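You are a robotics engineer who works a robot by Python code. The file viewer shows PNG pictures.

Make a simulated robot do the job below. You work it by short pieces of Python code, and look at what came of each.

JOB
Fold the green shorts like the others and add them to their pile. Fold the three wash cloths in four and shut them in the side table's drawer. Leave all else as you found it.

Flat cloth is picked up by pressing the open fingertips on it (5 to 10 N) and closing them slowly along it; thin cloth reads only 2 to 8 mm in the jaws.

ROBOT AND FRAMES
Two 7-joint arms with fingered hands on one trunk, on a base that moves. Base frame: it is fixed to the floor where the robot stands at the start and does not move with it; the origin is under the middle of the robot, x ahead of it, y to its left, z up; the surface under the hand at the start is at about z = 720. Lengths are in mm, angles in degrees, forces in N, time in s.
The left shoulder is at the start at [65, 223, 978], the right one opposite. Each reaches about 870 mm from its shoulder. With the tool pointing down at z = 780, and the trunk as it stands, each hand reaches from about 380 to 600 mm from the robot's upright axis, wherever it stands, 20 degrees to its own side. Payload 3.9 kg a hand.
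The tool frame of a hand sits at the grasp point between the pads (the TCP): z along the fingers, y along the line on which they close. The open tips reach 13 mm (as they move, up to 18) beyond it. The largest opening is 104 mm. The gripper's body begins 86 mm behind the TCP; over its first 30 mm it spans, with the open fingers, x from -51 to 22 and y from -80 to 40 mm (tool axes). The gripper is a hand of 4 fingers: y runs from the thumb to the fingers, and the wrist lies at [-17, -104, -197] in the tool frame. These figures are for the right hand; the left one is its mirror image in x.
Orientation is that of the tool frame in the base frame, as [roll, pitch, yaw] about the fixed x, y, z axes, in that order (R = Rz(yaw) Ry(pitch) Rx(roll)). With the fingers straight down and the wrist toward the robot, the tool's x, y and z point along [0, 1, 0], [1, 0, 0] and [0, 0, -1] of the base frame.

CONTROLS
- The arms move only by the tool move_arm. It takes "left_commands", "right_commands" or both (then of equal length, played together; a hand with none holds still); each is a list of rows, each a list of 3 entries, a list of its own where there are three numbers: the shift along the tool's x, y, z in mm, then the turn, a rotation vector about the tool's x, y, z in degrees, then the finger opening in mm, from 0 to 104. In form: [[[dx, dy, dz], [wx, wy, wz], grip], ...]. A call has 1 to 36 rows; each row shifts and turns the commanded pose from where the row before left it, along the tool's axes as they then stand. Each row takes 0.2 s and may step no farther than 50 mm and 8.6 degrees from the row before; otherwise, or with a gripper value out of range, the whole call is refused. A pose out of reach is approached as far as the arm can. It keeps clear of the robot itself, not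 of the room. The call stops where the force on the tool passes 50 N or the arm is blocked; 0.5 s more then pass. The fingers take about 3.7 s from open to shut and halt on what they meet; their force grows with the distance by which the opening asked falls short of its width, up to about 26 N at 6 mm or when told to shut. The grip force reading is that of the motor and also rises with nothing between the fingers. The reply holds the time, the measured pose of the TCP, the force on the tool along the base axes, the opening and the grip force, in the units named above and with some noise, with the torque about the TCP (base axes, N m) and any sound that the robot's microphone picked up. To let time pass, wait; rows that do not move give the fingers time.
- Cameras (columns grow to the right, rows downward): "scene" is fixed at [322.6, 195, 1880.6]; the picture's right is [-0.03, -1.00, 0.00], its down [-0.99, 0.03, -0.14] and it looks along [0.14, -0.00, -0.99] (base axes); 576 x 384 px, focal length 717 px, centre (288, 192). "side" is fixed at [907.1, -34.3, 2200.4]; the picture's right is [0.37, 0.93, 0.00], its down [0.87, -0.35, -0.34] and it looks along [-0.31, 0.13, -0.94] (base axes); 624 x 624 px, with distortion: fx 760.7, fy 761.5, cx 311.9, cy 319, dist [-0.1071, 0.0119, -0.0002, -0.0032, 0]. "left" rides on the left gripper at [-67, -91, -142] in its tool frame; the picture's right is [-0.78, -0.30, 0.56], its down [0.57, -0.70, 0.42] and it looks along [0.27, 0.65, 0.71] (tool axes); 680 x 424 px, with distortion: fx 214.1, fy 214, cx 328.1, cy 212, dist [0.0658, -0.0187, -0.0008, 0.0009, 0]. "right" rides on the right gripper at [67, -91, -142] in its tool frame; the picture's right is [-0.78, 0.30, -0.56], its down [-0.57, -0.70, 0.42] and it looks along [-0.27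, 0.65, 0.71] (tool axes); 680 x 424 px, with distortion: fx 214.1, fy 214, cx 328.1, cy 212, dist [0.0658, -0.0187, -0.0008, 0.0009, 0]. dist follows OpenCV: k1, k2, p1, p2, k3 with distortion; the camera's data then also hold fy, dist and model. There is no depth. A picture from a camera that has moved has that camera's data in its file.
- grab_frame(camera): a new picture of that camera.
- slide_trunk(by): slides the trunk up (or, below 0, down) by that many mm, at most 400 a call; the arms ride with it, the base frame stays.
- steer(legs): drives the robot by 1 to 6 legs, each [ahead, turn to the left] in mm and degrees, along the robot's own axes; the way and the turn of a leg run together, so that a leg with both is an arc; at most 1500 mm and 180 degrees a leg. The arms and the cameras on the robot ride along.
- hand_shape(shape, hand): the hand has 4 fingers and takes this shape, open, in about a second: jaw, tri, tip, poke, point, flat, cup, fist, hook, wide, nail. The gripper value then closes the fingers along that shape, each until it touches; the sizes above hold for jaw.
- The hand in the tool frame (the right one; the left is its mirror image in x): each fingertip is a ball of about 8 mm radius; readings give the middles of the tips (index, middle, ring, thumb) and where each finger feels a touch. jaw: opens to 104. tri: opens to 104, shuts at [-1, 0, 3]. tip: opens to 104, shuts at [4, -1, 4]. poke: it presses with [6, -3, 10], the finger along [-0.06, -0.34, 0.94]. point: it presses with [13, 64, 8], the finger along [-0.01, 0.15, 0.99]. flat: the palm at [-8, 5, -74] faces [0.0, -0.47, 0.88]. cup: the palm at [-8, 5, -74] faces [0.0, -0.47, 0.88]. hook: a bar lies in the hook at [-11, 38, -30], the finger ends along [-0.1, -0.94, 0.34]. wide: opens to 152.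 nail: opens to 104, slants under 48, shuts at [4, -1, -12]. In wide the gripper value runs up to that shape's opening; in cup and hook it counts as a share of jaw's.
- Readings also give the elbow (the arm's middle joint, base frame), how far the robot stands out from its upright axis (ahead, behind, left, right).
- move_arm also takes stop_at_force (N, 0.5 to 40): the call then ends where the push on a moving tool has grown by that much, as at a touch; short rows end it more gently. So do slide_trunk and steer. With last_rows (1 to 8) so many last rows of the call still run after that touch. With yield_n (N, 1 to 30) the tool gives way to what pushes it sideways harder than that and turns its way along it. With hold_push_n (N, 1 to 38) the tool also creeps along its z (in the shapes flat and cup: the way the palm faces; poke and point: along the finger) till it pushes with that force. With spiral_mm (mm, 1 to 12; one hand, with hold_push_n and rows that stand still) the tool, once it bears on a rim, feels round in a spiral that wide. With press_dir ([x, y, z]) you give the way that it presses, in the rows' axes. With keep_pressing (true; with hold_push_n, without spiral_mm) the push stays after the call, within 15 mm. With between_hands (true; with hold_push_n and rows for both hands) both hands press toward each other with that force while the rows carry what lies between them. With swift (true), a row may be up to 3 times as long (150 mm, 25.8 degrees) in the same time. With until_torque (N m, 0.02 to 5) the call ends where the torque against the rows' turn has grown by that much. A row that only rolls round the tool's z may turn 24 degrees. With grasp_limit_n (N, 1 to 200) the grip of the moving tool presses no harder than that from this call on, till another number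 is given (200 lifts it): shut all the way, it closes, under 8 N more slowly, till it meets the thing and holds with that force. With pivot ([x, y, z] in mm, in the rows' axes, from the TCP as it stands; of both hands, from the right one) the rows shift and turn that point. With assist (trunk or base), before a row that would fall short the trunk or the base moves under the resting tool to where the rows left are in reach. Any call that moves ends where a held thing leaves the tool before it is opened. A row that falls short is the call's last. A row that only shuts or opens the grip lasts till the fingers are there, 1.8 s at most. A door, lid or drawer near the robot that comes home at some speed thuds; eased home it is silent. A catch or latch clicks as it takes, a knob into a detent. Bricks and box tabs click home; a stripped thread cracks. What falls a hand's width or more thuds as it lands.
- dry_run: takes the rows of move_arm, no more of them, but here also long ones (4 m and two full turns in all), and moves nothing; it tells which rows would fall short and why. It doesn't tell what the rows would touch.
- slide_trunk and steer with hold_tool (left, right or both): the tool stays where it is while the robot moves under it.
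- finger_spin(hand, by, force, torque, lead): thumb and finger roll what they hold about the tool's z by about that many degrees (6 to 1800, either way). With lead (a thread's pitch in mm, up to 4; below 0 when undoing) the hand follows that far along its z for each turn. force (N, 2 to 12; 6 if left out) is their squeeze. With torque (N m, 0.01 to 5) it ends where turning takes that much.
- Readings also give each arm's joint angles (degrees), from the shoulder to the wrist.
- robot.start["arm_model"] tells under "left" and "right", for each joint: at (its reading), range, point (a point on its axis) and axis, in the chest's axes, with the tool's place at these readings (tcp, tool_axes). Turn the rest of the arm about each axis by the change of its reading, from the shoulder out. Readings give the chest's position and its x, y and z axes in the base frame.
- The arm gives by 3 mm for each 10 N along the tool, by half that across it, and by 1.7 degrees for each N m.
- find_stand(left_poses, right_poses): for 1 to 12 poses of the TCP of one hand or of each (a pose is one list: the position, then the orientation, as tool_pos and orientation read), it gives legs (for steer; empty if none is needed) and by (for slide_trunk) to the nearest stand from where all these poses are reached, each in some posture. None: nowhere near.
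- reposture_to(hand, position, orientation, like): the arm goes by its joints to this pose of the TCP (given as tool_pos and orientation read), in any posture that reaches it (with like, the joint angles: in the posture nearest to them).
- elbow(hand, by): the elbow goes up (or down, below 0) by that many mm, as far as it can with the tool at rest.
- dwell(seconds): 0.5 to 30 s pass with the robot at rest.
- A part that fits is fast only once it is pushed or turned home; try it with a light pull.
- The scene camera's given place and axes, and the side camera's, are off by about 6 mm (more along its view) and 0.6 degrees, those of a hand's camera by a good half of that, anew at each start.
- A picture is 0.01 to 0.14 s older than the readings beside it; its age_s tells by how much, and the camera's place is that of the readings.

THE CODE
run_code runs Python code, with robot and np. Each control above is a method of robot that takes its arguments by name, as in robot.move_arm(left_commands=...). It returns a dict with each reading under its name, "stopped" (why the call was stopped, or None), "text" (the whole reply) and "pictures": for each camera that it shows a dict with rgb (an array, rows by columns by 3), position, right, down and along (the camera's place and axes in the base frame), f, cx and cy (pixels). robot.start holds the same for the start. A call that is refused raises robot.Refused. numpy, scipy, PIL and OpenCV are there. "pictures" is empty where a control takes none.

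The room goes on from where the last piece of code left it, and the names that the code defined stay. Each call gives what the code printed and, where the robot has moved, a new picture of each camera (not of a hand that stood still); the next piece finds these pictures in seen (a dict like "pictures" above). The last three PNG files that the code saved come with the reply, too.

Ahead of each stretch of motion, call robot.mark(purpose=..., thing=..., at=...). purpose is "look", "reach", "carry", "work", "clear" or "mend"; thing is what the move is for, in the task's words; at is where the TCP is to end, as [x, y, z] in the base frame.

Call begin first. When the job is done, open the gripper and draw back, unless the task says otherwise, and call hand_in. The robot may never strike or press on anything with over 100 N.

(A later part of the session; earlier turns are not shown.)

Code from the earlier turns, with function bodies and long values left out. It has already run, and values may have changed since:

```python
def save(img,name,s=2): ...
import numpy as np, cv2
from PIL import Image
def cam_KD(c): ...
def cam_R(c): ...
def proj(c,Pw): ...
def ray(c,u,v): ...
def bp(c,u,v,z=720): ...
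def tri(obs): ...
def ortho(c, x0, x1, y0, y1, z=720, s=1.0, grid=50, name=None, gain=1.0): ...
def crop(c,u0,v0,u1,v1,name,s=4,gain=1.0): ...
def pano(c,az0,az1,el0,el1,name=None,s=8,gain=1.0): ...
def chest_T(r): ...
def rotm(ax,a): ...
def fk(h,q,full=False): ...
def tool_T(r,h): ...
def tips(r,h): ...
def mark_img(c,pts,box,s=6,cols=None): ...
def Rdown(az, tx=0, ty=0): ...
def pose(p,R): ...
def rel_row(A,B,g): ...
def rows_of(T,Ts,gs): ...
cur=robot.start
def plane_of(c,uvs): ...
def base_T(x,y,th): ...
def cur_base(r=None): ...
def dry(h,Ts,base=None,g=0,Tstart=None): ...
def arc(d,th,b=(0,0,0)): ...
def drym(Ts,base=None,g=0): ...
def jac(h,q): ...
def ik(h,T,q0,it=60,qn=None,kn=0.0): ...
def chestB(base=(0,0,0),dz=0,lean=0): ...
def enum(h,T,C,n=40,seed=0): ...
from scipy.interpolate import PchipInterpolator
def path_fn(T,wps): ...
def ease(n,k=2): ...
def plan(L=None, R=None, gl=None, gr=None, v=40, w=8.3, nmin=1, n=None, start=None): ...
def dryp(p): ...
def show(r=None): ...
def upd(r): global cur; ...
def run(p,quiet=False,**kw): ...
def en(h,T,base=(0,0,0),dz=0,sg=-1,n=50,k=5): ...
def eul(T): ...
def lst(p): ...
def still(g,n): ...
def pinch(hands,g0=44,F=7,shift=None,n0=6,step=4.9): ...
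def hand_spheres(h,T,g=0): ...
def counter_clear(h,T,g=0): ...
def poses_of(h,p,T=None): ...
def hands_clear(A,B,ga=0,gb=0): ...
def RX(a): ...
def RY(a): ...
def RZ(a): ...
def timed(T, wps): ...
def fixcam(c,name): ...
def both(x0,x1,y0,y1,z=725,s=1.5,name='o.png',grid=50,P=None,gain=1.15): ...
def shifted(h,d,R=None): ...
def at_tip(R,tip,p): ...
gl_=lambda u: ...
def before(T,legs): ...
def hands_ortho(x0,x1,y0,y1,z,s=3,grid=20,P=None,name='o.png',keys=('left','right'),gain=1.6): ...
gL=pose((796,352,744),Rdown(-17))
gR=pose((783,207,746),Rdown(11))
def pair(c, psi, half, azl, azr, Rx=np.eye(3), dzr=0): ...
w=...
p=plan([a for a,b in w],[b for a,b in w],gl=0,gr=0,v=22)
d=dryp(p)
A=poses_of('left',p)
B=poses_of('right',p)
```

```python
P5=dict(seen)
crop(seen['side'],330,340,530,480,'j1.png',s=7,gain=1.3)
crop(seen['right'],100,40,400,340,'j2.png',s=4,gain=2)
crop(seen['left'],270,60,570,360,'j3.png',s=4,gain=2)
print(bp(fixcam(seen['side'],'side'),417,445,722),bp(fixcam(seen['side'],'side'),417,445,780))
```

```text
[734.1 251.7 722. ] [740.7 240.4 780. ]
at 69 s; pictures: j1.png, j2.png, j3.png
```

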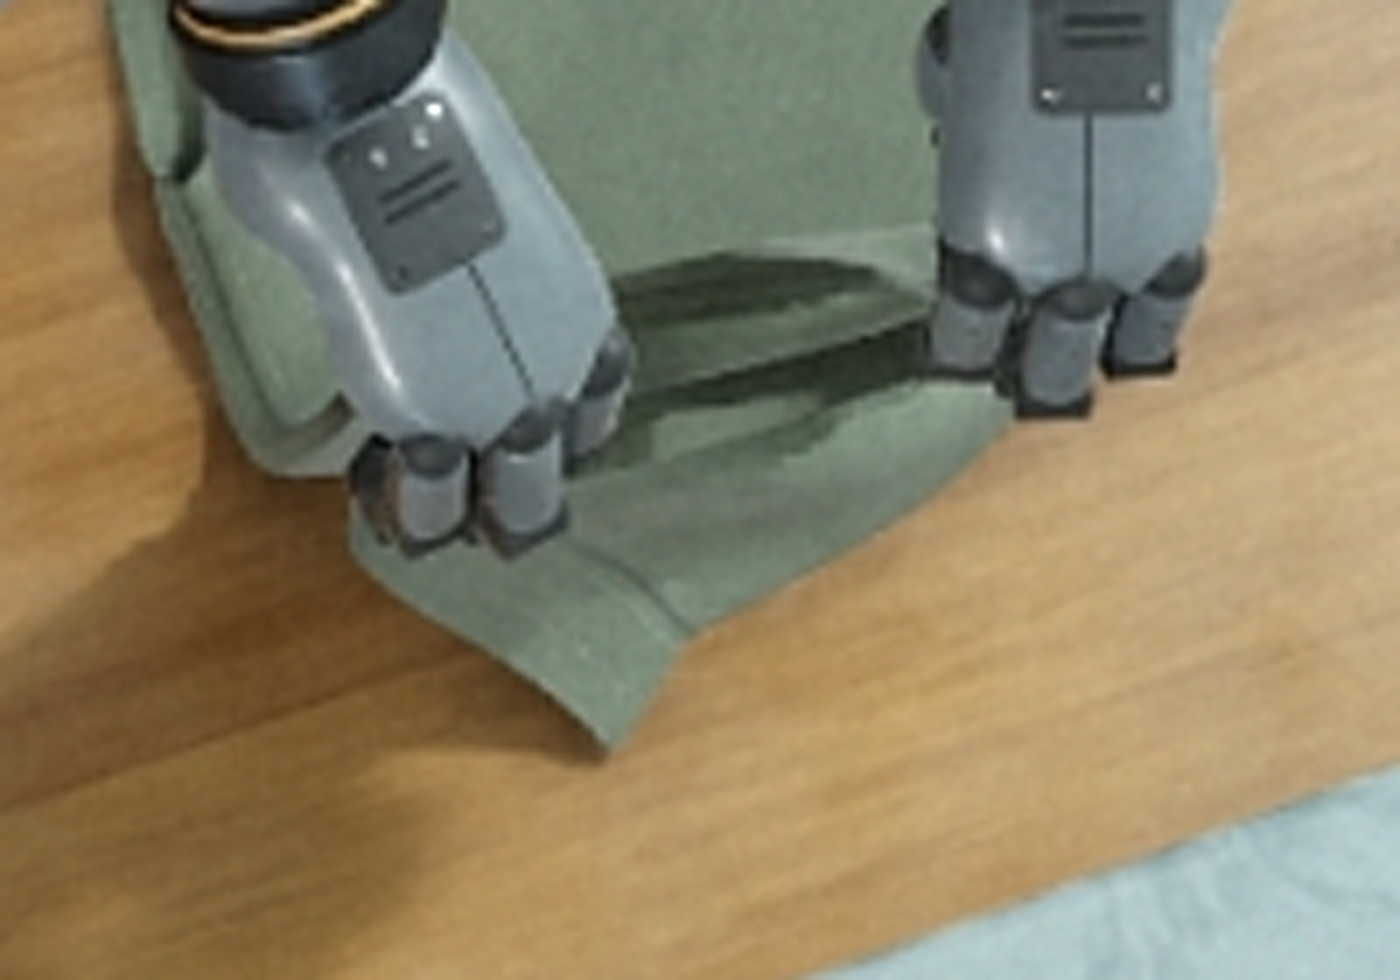

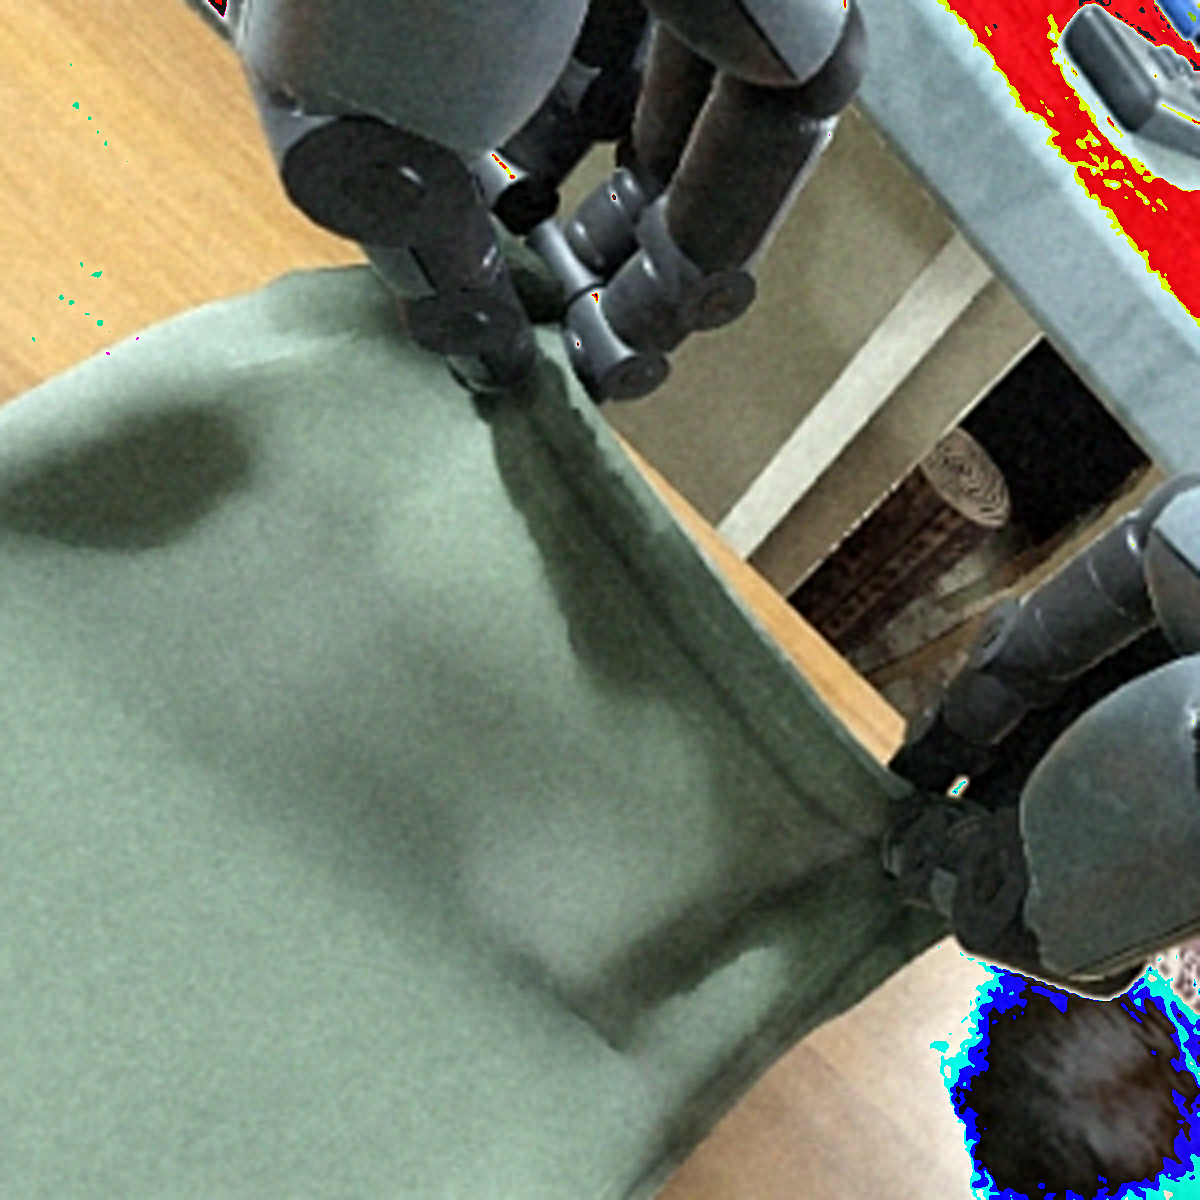

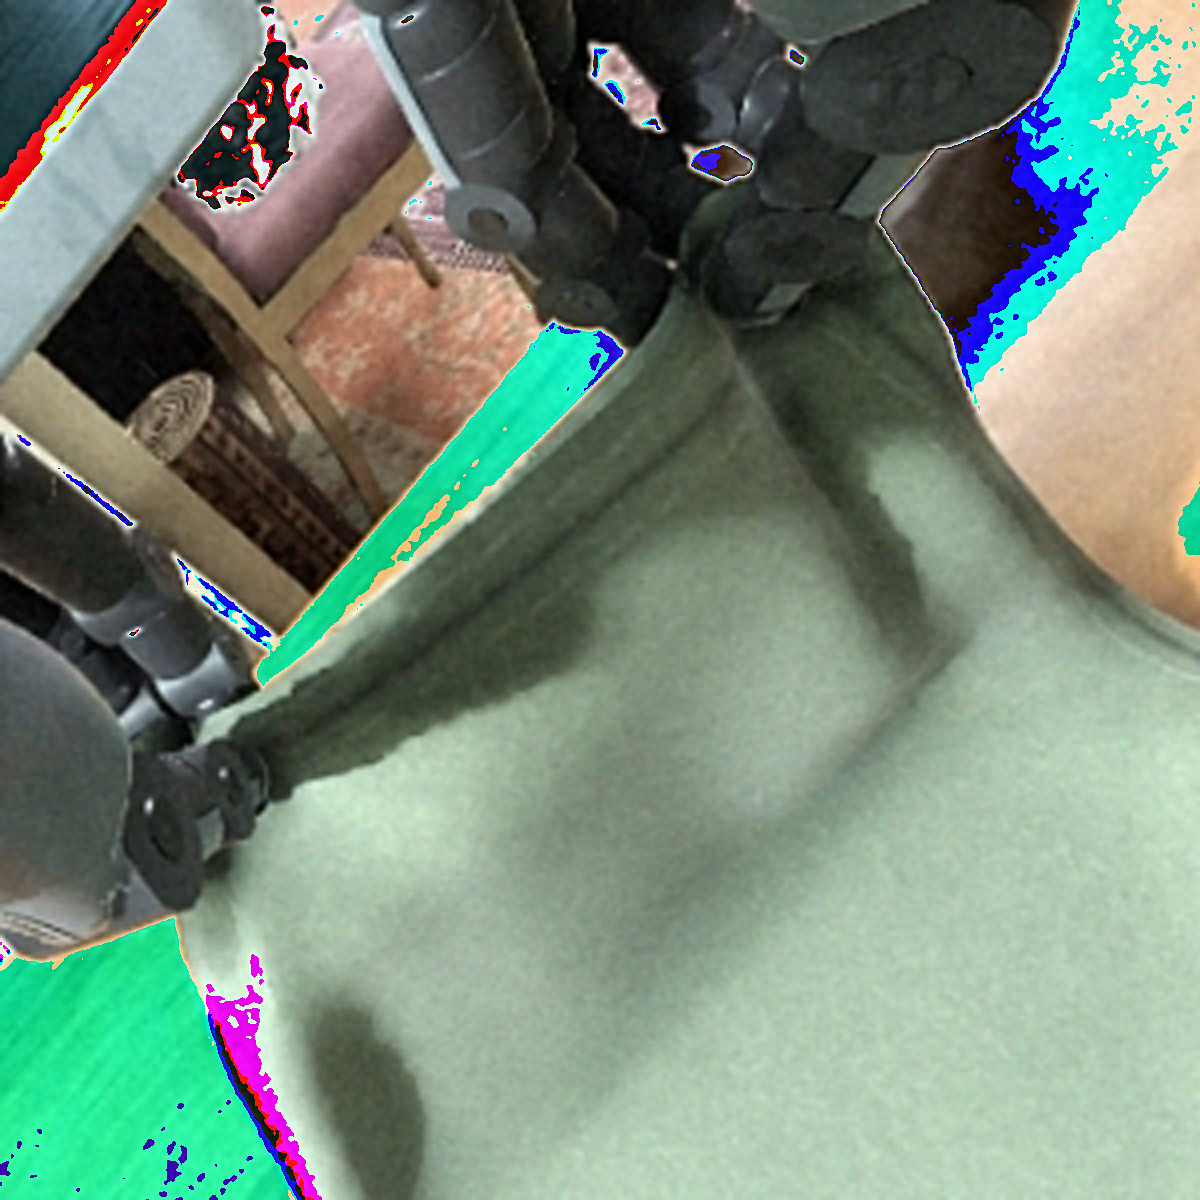

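```python
_crop=crop;_ortho=ortho
def crop(c,u0,v0,u1,v1,name,s=4,gain=1.0): return _crop(c,u0,v0,u1,v1,name,s,float(gain))
def ortho(c,x0,x1,y0,y1,z=720,s=1.0,grid=50,name=None,gain=1.0): return _ortho(c,x0,x1,y0,y1,z,s,grid,name,float(gain))
def after(T,legs):
    b=tuple(cur['robot x, y, heading'])
    for d,th in legs: b=arc(d,th,b)
    return base_T(*b)@np.linalg.inv(cur_base())@T,b
legs=[[-170,9]]
for h in('left','right'): print(after(tool_T(cur,h),legs)[0][:3,3])
b=after(np.eye(4),legs)[1];print(b)
w=[pair((440,303,835),-2,70.5,-13,15,RY(-2),dzr=4),pair((372,310,755),-4,70.5,-13,15,RY(0),dzr=4)]
M=cur_base()@np.linalg.inv(base_T(*b))
p=plan([M@a for a,_ in w],[M@c for _,c in w],gl=0,gr=0,v=22);d=dryp(p);print(d)
if 'every' in d[1]:
    robot.mark(purpose='work',thing='green shorts, fold waistband to the hems',at=lst(w[-1][0][:3,3]))
    upd(robot.steer(legs=legs));show()
```

```text
[466.1 369.9 878.5]
[468.3 228.3 882.1]
(np.float64(-32.35710737114523), np.float64(-37.85557532053669), 28.9)
(9, 'every row is in reach')
t 70.8 stopped None base [-34.8, -39.4, 29.0] chest z 983.7
l [464.9, 370.3, 878.3] az -12 z [0.13, 0.01, -0.99] F [0.8, -2.5, -0.7] open 5.6 gf 25.7 q [59, 60, -40, 112, 69, -67, 20] el [19, 473, 948]
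r [466.8, 228.4, 882.1] az 16 z [0.13, -0.01, -0.99] F [-0.2, 3.1, -0.7] open 5.6 gf 25.4 q [62, 32, -48, 118, 28, -116, 80] el [420, -134, 893]
at 71 s; pictures: scene, right, left, side
```

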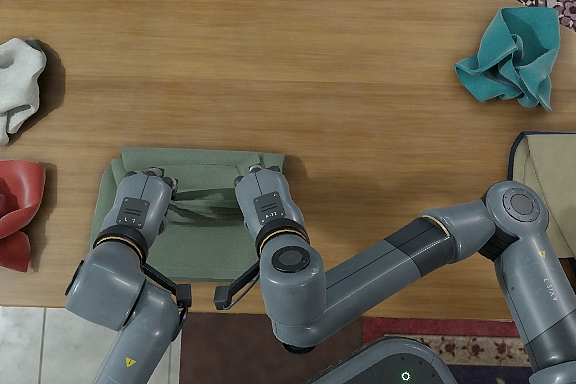

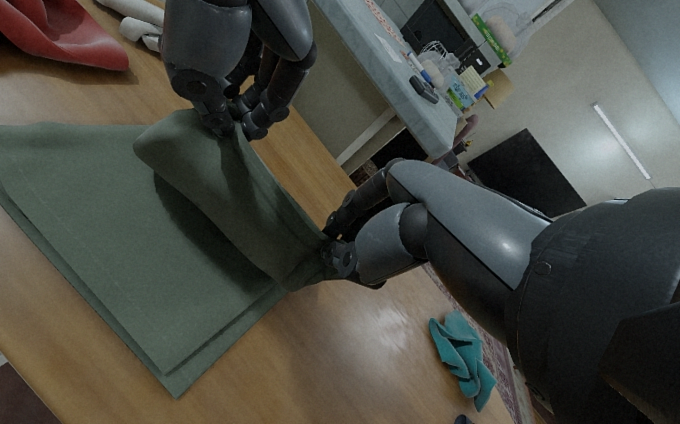

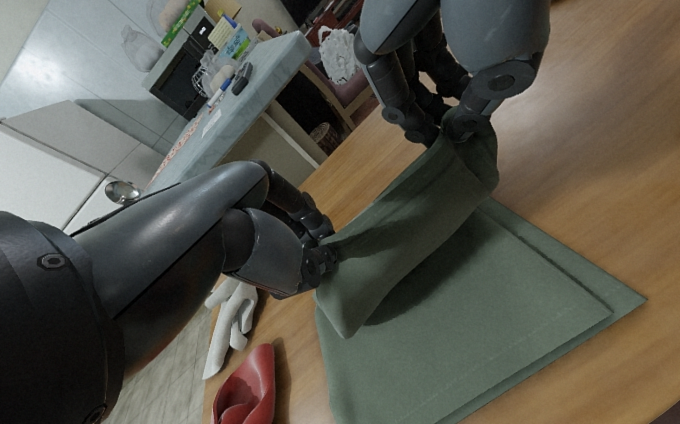

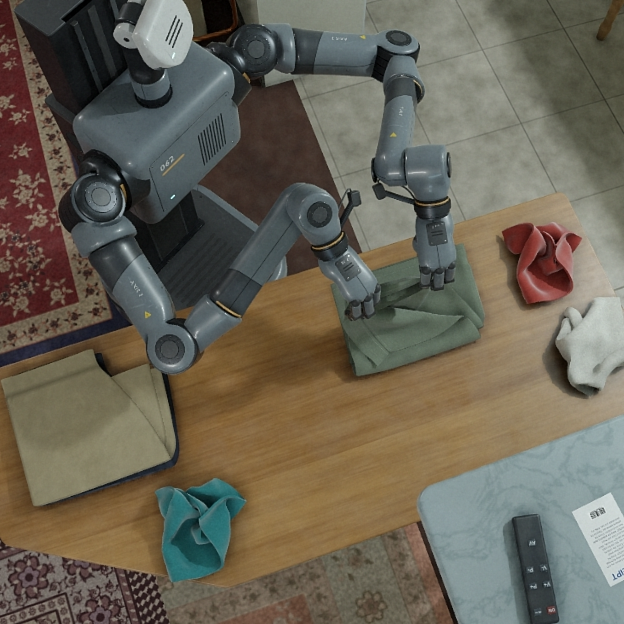

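```python
w=[pair((420,304,835),-2,70,-13,15,RY(-2),dzr=4),pair((362,309,752),-4,70,-13,15,RY(0),dzr=4)]
p=plan([a for a,_ in w],[c for _,c in w],gl=0,gr=0,v=20);d=dryp(p);print(d)
if 'every' in d[1]:
    robot.mark(purpose='work',thing='green shorts, lay the waistband down',at=lst(w[-1][0][:3,3]))
    run(p)
    both(290,640,170,570,z=735,s=1.9)
```

```text
(11, 'every row is in reach')
t 73.8 stopped None base [-34.8, -39.4, 29.0] chest z 982.5
l [365.0, 378.7, 752.1] az -17 z [0.01, -0.0, -1.0] F [0.0, -3.3, 0.3] open 5.6 gf 25.7 q [38, 72, -39, 126, 70, -58, 13] el [-78, 480, 923]
r [355.7, 239.5, 756.6] az 11 z [0.0, -0.0, -1.0] F [1.0, 2.9, 1.1] open 5.6 gf 25.6 q [76, 36, -80, 126, 46, -105, 120] el [432, -121, 953]
   left joints allow a turn about the tool's z of : [190.0, -20.0]
   right joints allow a turn about the tool's z of : [50.0, -250.0]
at 74 s; pictures: scene, right, left, side, o.png
```

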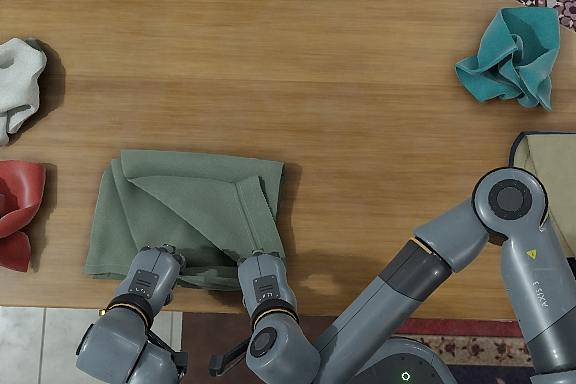

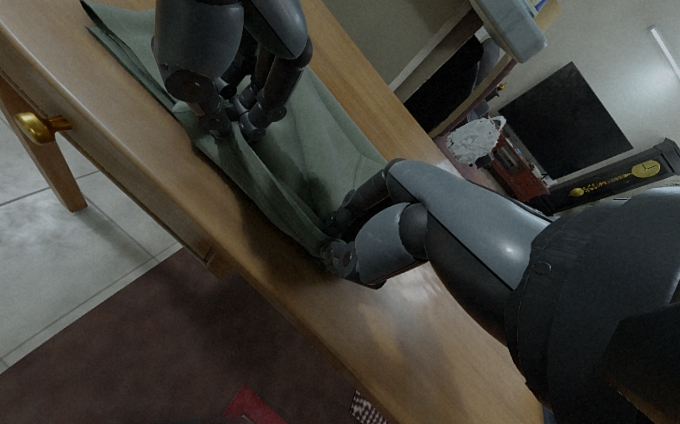

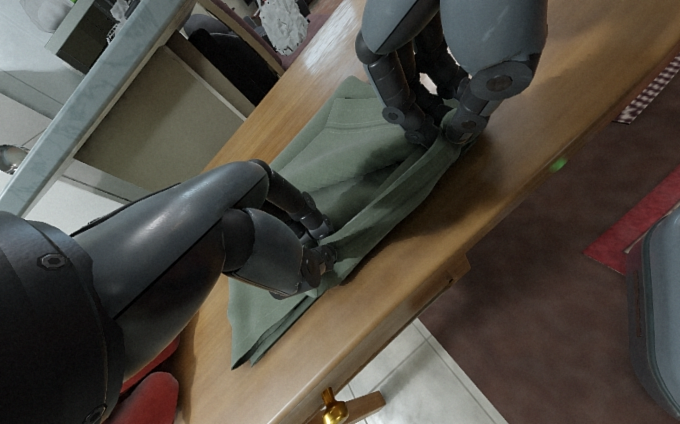

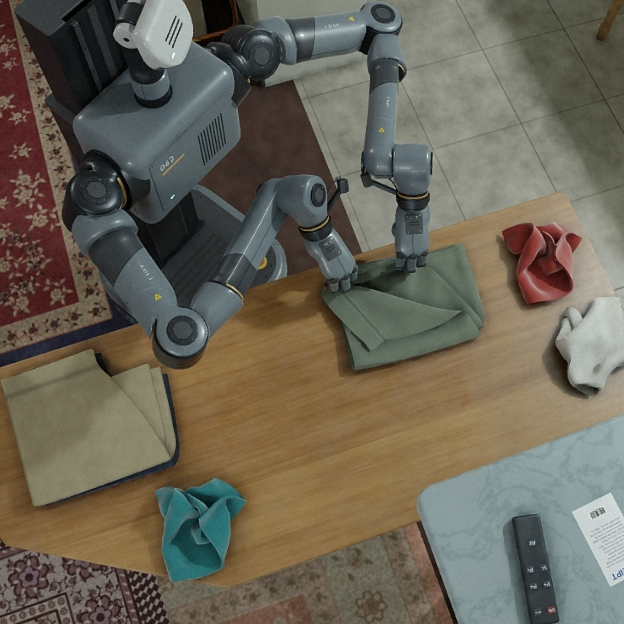

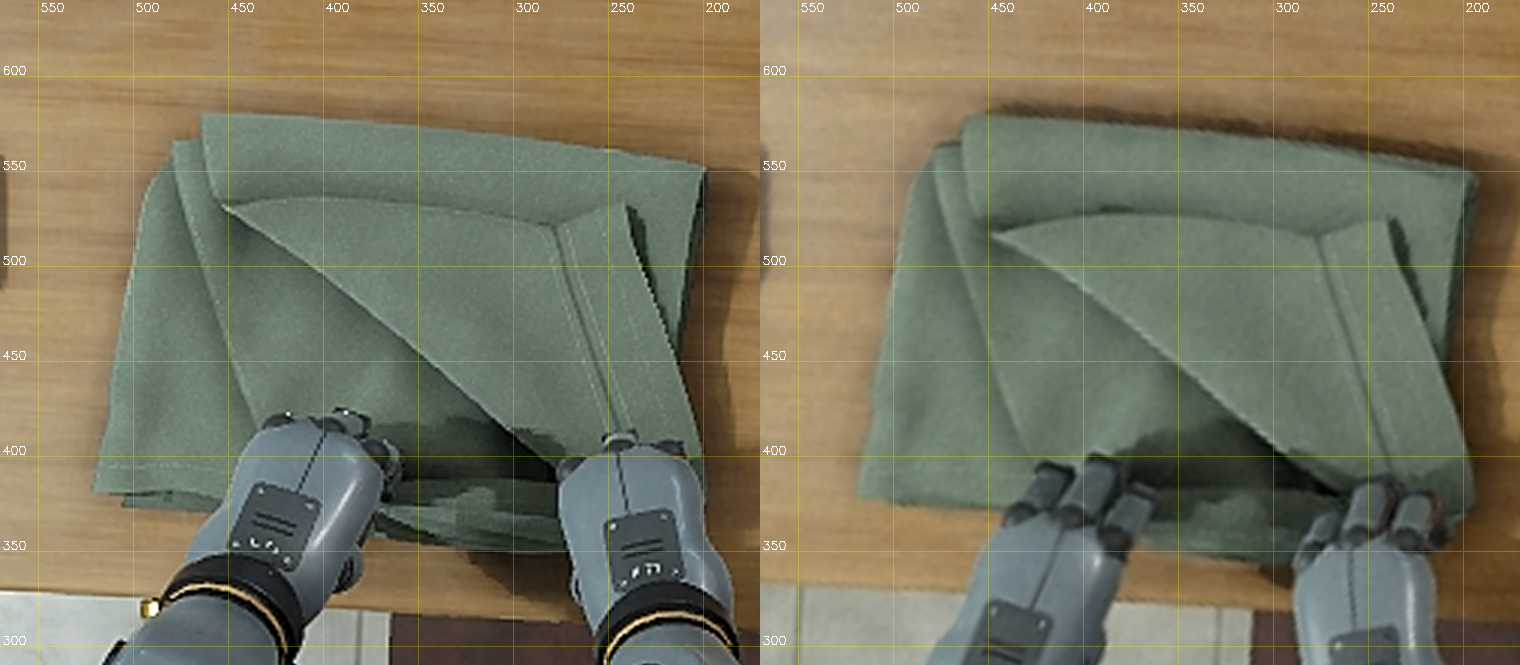

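```python
def finger_path(h,R,pts,gfun,tipx=0,thumb=False):
    # path of the finger-side (or thumb) tip centre; pts: list of (u,xyz)
    us=[u for u,_ in pts];fp=PchipInterpolator(us,np.array([p for _,p in pts],float))
    def f(u):
        g=gfun(u);tip=(tipx,-(g/2+9),2.2) if thumb else (tipx,g/2+8,3.7)
        return at_tip(R(u) if callable(R) else R,tip,fp(u))
    return f
T=tool_T(cur,'left');f0=T[:3,:3]@np.array([0,11,3.7])+T[:3,3];print(f0)
robot.mark(purpose='work',thing='green shorts, brush the waistband flat',at=[292,382,742])
run(plan([shifted('left',[0,-2,-6])],None,gl=0,n=2),quiet=True)
run({'left_commands':[[[0,-8,0],[0,0,0],36]]+still(36,1)},quiet=True)
f0=tips(cur,'left')[:2].mean(0);print(f0,cur['left_wrist_force'],cur['left_opening'])
f=finger_path('left',lambda u:Rdown(-17,8*min(1,3*u)),[(0,f0),(0.4,[f0[0]-30,f0[1]+3,738]),(1,[308,f0[1]+8,735])],lambda u:36)
p=plan(f,None,gl=36,v=12);d=dryp(p);print(d)
if 'every' in d[1]: run(p)
```

```text
[375.6 375.5 748.5]
[384.  371.9 743.2] [0.2, -0.1, 0.2] 36.8
(8, 'every row is in reach')
t 78.1 stopped None base [-34.8, -39.4, 29.1] chest z 982.7
l [283.9, 387.2, 742.7] az -17 z [-0.13, 0.05, -0.99] F [0.4, -0.1, 0.5] open 36.5 gf 0.0 q [31, 85, -35, 135, 77, -60, 12] el [-131, 479, 967]
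r [355.3, 239.1, 756.9] az 11 z [0.0, -0.0, -1.0] F [0.8, 0.3, 0.1] open 5.6 gf 26.2 q [76, 36, -80, 126, 46, -105, 120] el [432, -121, 952]
   left joints allow a turn about the tool's z of : [190.0, -50.0]
at 78 s; pictures: scene, left, side
```

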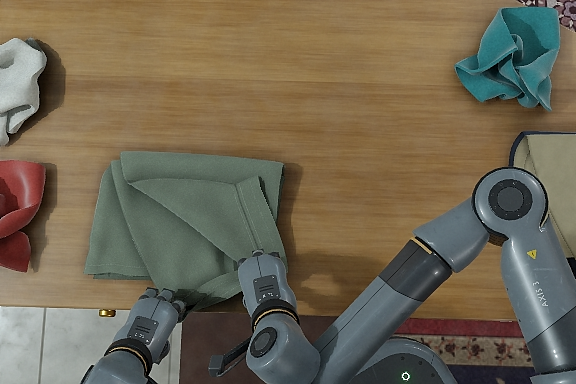

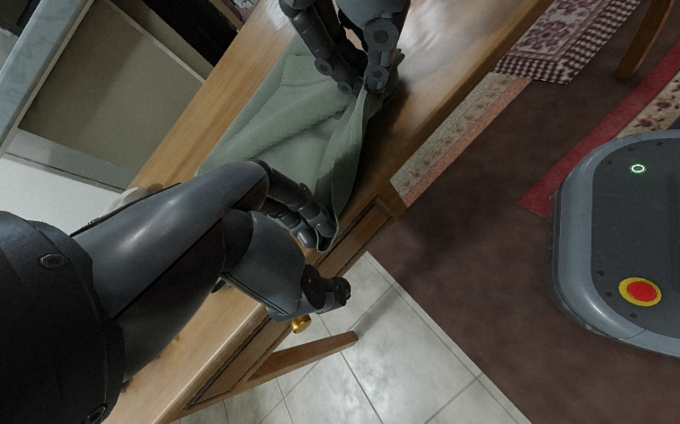

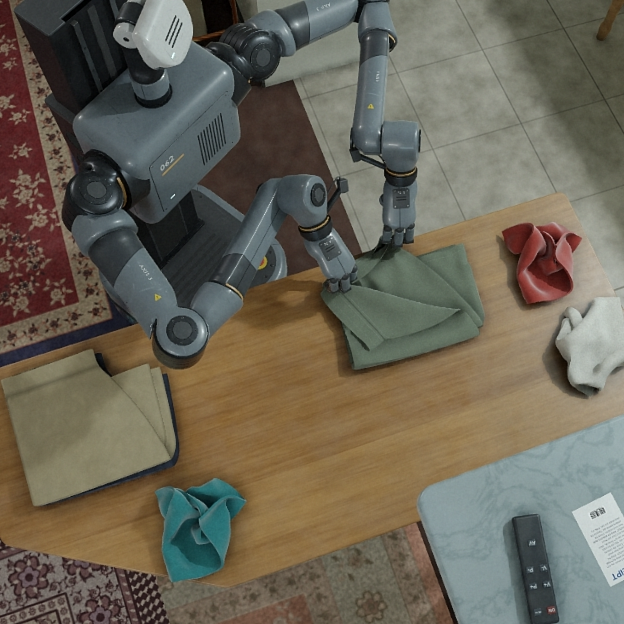

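```python
robot.mark(purpose='work',thing='green shorts, brush the waistband flat',at=[280,236,746])
run(plan(None,[shifted('right',[0,0,-4])],gr=0,n=1),quiet=True)
run({'right_commands':[[[0,-10,0],[0,0,0],36]]+still(36,1)},quiet=True)
f0=tips(cur,'right')[:2].mean(0);print(f0,cur['right_wrist_force'],cur['right_opening'])
f=finger_path('right',lambda u:Rdown(11+10*u,8*min(1,3*u)),[(0,f0),(0.35,[f0[0]-30,f0[1]+1,742]),(0.75,[308,f0[1]+2,741]),(1,[290,f0[1]+2,765])],lambda u:36)
TL=tool_T(cur,'left')
fl=timed(TL,[(0.65,shifted('left',[-3,3,2])),(1,shifted('left',[-14,8,28]))])
p=plan(fl,f,gl=36,gr=36,v=13);d=dryp(p)
A=poses_of('left',p);B=poses_of('right',p);print(d,min(hands_clear(a,b,36,36) for a,b in zip(A,B)))
if 'every' in d[1]: run(p)
```

```text
[372.2 239.6 748.5] [-0.6, 0.1, 0.3] 30.7
(11, 'every row is in reach') 29.625295514503563
t 83.2 stopped None base [-34.8, -39.4, 29.1] chest z 985.7
l [269.8, 395.2, 770.5] az -17 z [-0.13, 0.05, -0.99] F [0.1, -0.1, 0.2] open 36.5 gf 0.0 q [30, 91, -30, 137, 84, -59, 10] el [-147, 475, 998]
r [267.1, 232.6, 771.3] az 21 z [-0.13, -0.05, -0.99] F [-0.3, 0.3, -0.7] open 35.7 gf 0.2 q [82, 34, -79, 133, 58, -101, 123] el [430, -100, 984]
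   left joints allow a turn about the tool's z of : [190.0, -40.0]
   right joints allow a turn about the tool's z of : [60.0, -280.0]
at 83 s; pictures: scene, right, left, side
```

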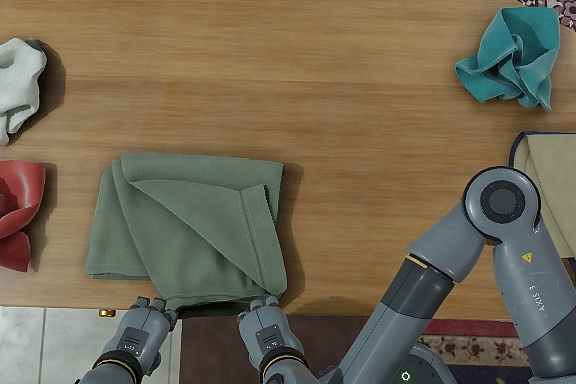

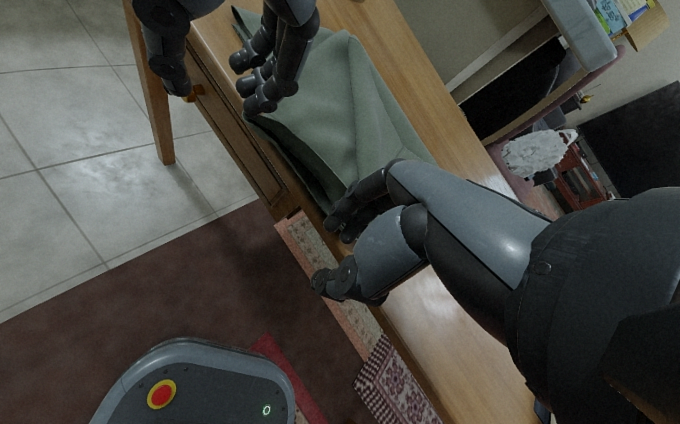

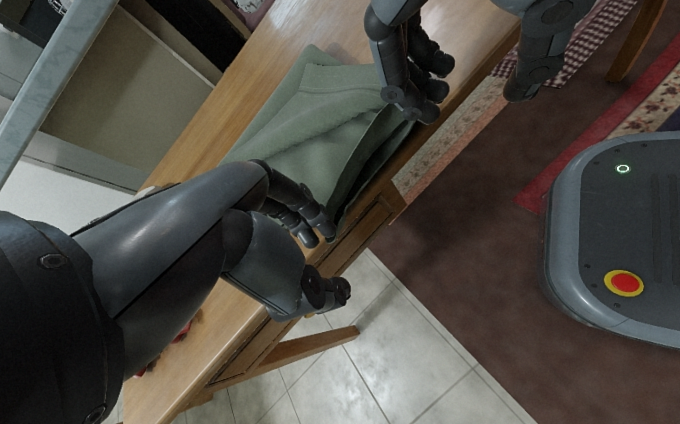

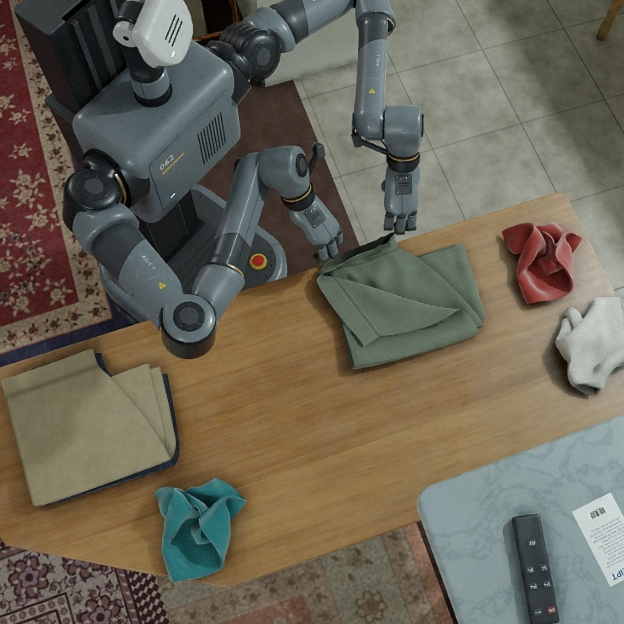

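```python
Sx=fixcam(seen['scene'],'scene');Dx=fixcam(seen['side'],'side')
print(tri([(Sx,265,185.5),(Dx,372,344),(seen['left'],305,64)]))
hl=pose((505,243,800),Rdown(-48,10))
fl=timed(tool_T(cur,'left'),[(0.3,pose((300,395,815),Rdown(-20,8))),(0.65,pose((420,335,825),Rdown(-35,9))),(1,hl)])
fr_=timed(tool_T(cur,'right'),[(0.2,pose((285,205,810),Rdown(21,5))),(0.6,pose((410,90,825),Rdown(22))),(1,pose((520,20,820),Rdown(22)))])
p=plan(fl,fr_,gl=56,gr=70,v=36);d=dryp(p)
A=poses_of('left',p);B=poses_of('right',p);print(d,min(hands_clear(a,b,56,70) for a,b in zip(A,B)))
if 'every' in d[1]:
    robot.mark(purpose='mend',thing='green shorts, loose waist corner',at=lst(hl[:3,3]))
    run(p)
```

```text
(array([515.3, 236.8, 752.3]), [8.231636671733499, 9.745096008121346, 1.527242363556449])
(16, 'right hand would fall short: row 8, 9 (row 8: joint 4, 6 at its end (1 is at the shoulder); short by 23.0 mm and 1.0 degrees; another posture of the arm reaches the last pose; with assist the robot looks for a place from which the rows are in reach)') 45.328721815125604
at 83 s; pictures: scene, side
```

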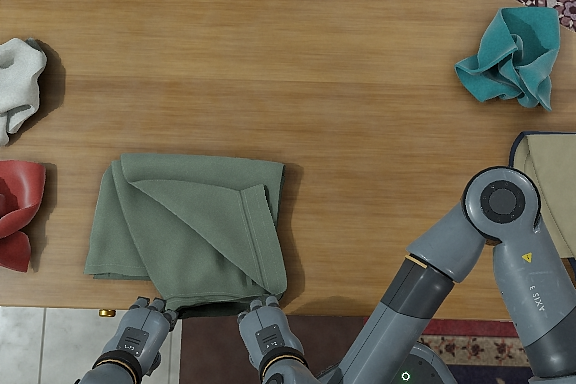

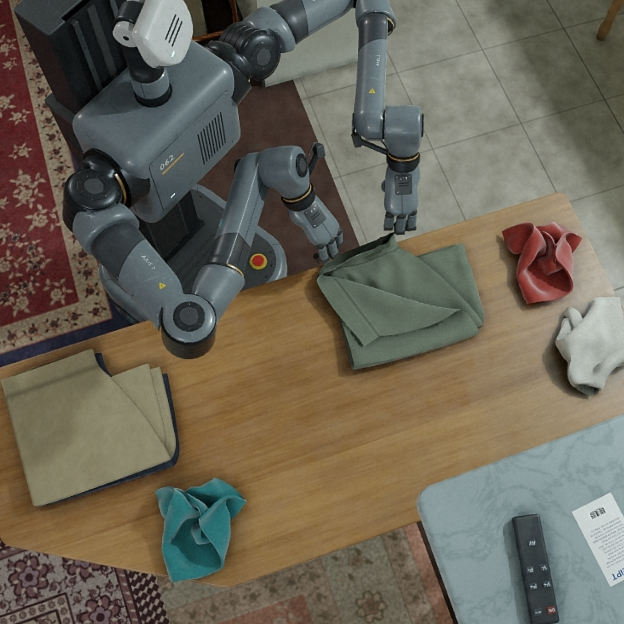

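```python
fr_=timed(tool_T(cur,'right'),[(0.2,pose((305,215,805),Rdown(25,8))),(0.6,pose((455,130,820),Rdown(28,4))),(1,pose((560,50,815),Rdown(25)))])
p=plan(fl,fr_,gl=56,gr=70,v=36);d=dryp(p)
A=poses_of('left',p);B=poses_of('right',p);hc=min(hands_clear(a,b,56,70) for a,b in zip(A,B));print(d,hc)
if 'every' in d[1] and hc>15:
    robot.mark(purpose='mend',thing='green shorts, loose waist corner',at=lst(hl[:3,3]))
    run(p)
    P6={k:robot.grab_frame(camera=k)['pictures'][k] for k in('left','right')}
    crop(P6['right'],0,0,400,330,'k1.png',s=3,gain=1.7)
    hands_ortho(420,600,160,340,748,s=4,P=P6)
```

```text
(16, 'every row is in reach') 44.34408797920776
t 87.7 stopped None base [-34.8, -39.4, 29.1] chest z 983.3
l [505.4, 243.9, 800.2] az -48 z [-0.12, 0.12, -0.99] F [0.1, 0.1, 0.3] open 54.2 gf 0.0 q [72, 33, -53, 88, 83, -79, -13] el [143, 398, 941]
r [559.9, 50.8, 815.3] az 25 z [-0.0, -0.0, -1.0] F [-0.2, 0.3, -0.4] open 70.7 gf 0.0 q [65, 90, -67, 133, 57, -64, 74] el [373, -370, 1035]
   left joints allow a turn about the tool's z of : [50.0, -90.0]
   right joints allow a turn about the tool's z of : [110.0, -220.0]
at 88 s; pictures: scene, right, left, side, k1.png, o.png
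```

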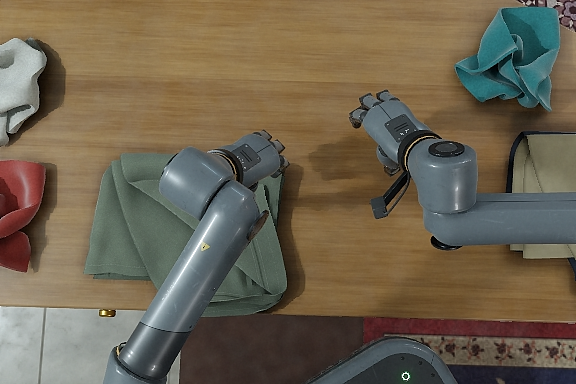

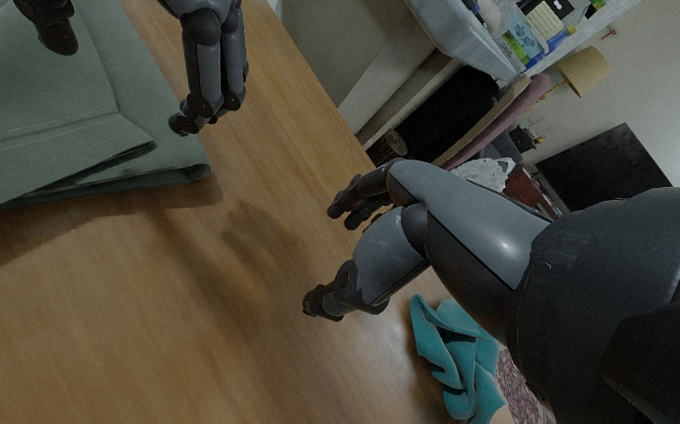

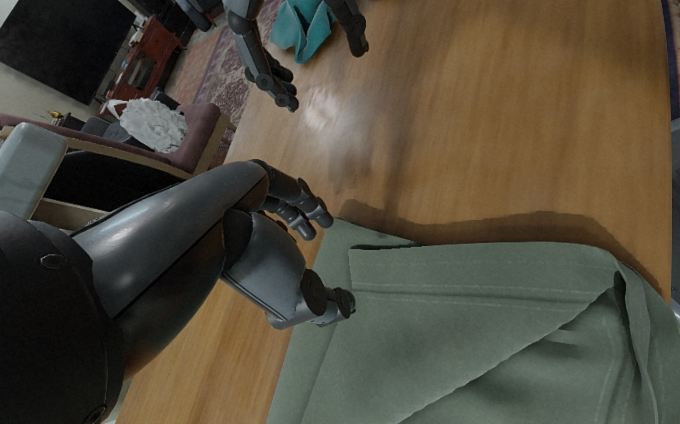

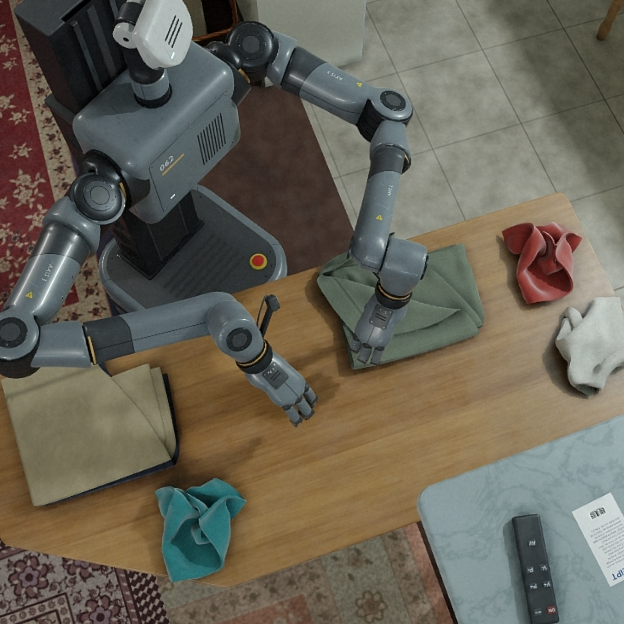

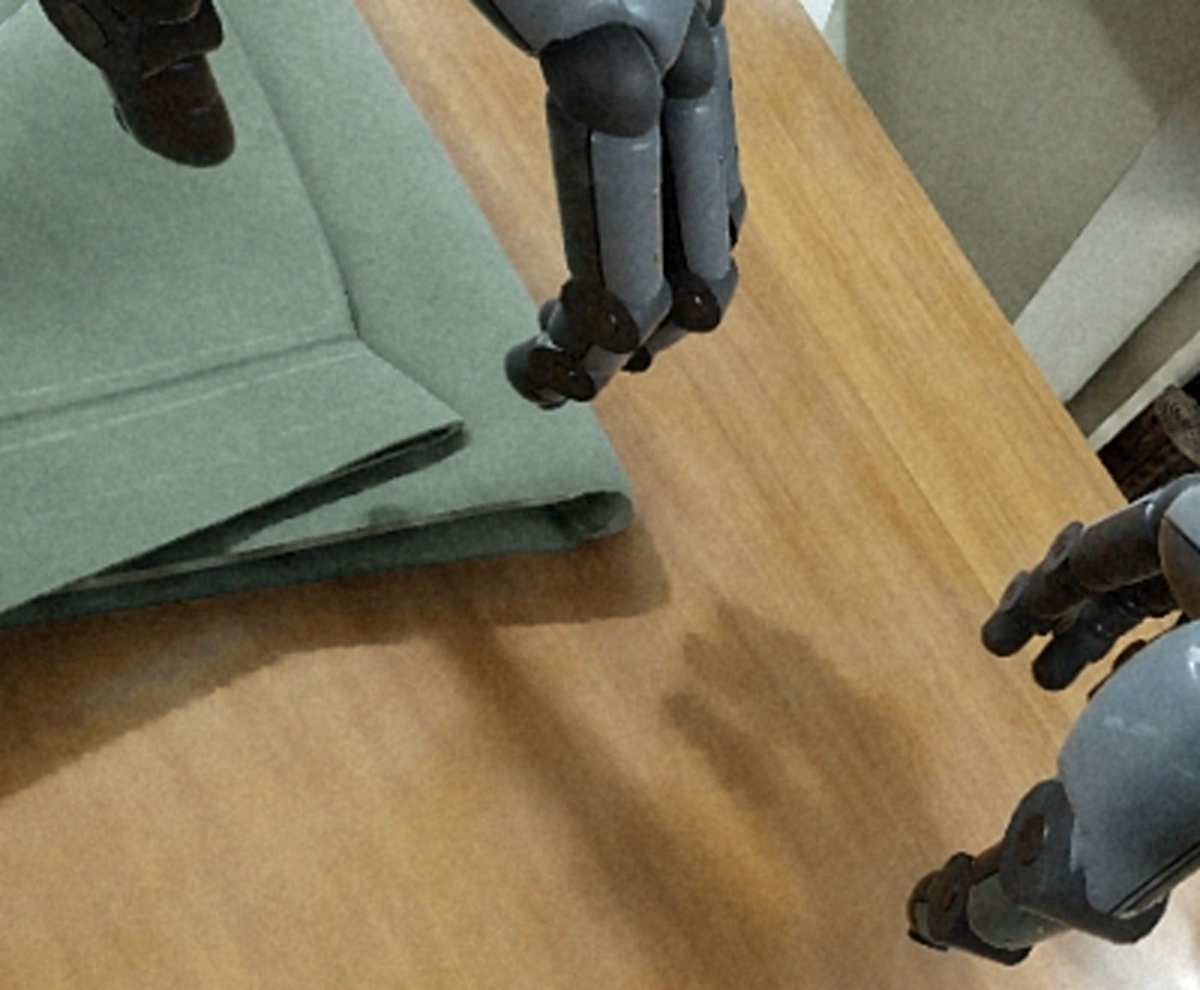

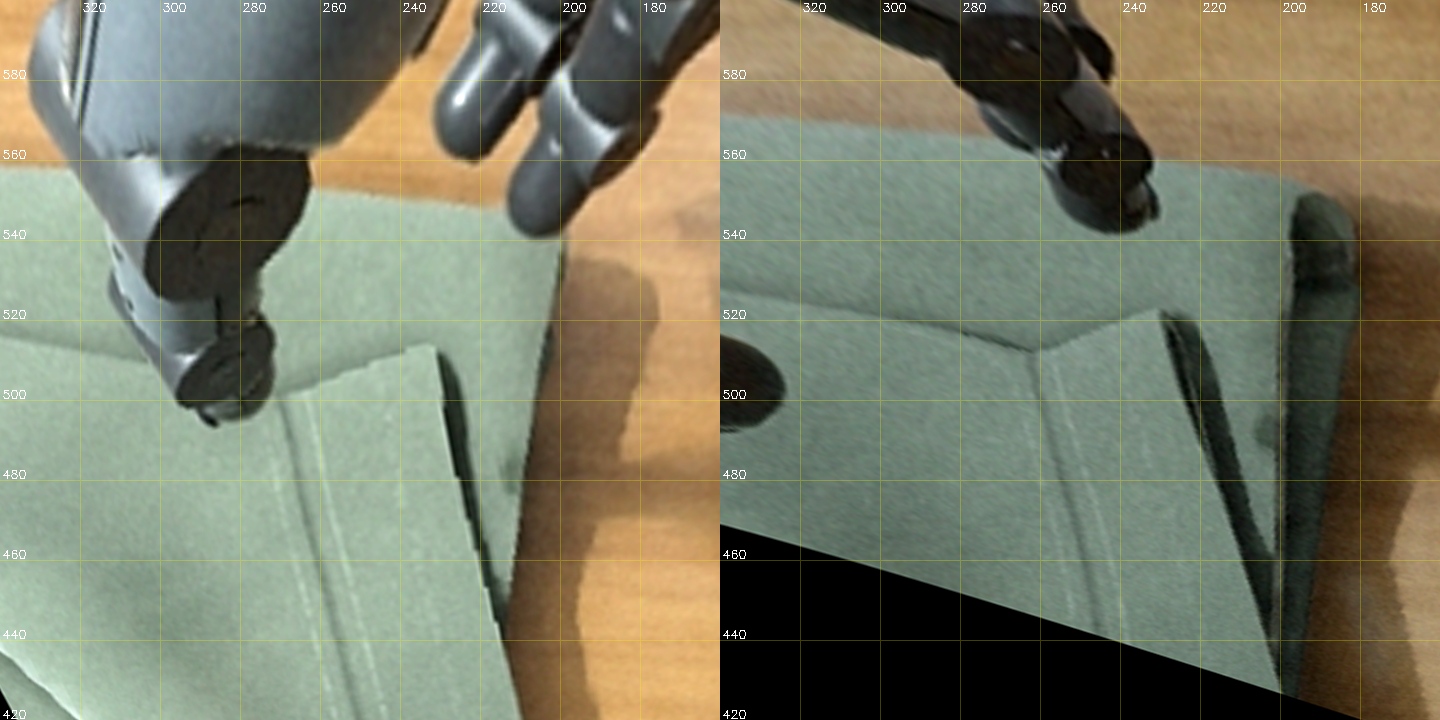

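```python
show()
P6={k:robot.grab_frame(camera=k)['pictures'][k] for k in('left','right')}
def tri_ortho(P,obs,z):
    o=[]
    for k,(x,y) in obs.items():
        c=fixcam(P[k],k);u,v=proj(c,np.array([x,y,z]));o.append((c,u,v))
    return tri(o)
print('corner',tri_ortho(P6,{'left':(513.5,231.5),'right':(522,230)},748))
print('seam',tri_ortho(P6,{'left':(501,270.5),'right':(512,262)},748))
print('fold corner',tri_ortho(P6,{'left':(546,199),'right':(553,196)},748))
print('spot',tri_ortho(P6,{'left':(481,212),'right':(491,203.5)},748))
```

```text
t 87.7 stopped None base [-34.8, -39.4, 29.1] chest z 983.3
l [505.4, 243.9, 800.2] az -48 z [-0.12, 0.12, -0.99] F [0.1, 0.1, 0.3] open 54.2 gf 0.0 q [72, 33, -53, 88, 83, -79, -13] el [143, 398, 941]
r [559.9, 50.8, 815.3] az 25 z [-0.0, -0.0, -1.0] F [-0.2, 0.3, -0.4] open 70.7 gf 0.0 q [65, 90, -67, 133, 57, -64, 74] el [373, -370, 1035]
   left joints allow a turn about the tool's z of : [50.0, -90.0]
   right joints allow a turn about the tool's z of : [110.0, -220.0]
corner (array([519.7, 231.6, 743.5]), [3.7055405122381764, 3.705540512238393])
seam (array([511.9, 273. , 733.3]), [4.365158259443194, 4.3651582594431435])
fold corner (array([552.6, 197.9, 742.7]), [2.75544756480509, 2.755447564804976])
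spot (array([489.5, 210.2, 735. ]), [4.0699780310873415, 4.069978031087151])
at 88 s; pictures: none, as the robot has not moved
```

```python
Rk=Rdown(-48,10);dk=np.array([np.cos(np.radians(132)),np.sin(np.radians(132)),0])
f0=tips(cur,'left')[:2].mean(0);s0=np.array([529,219,741.])
f=finger_path('left',Rk,[(0,f0),(0.55,s0+[0,0,3]),(0.65,s0+dk*4),(1,s0+dk*34+[0,0,-1])],lambda u:54)
p=plan(f,None,gl=54,v=11)
robot.mark(purpose='mend',thing='green shorts, loose waist corner',at=lst(f(1)[:3,3]))
run(p)
P6={k:robot.grab_frame(camera=k)['pictures'][k] for k in('left','right')}
a=cv2.resize(P6['right']['rgb'][0:260,0:260],None,fx=3,fy=3,interpolation=cv2.INTER_CUBIC);b=cv2.resize(P6['left']['rgb'][130:390,220:480],None,fx=3,fy=3,interpolation=cv2.INTER_CUBIC)
Image.fromarray(np.clip(np.hstack([a,b])*1.6,0,255).astype(np.uint8)).save('k1.png')
```

```text
t 90.2 stopped None base [-34.8, -39.4, 29.0] chest z 983.6
l [484.0, 269.7, 749.4] az -48 z [-0.11, 0.13, -0.99] F [0.4, -0.6, 0.9] open 54.1 gf 0.0 q [66, 38, -54, 93, 81, -75, -16] el [114, 417, 919]
r [559.9, 50.9, 815.3] az 25 z [-0.0, -0.0, -1.0] F [-0.1, 0.3, -0.3] open 70.7 gf 0.1 q [65, 90, -67, 133, 57, -64, 74] el [373, -370, 1035]
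   left joints allow a turn about the tool's z of : [60.0, -180.0]
at 90 s; pictures: scene, left, side, k1.png
```

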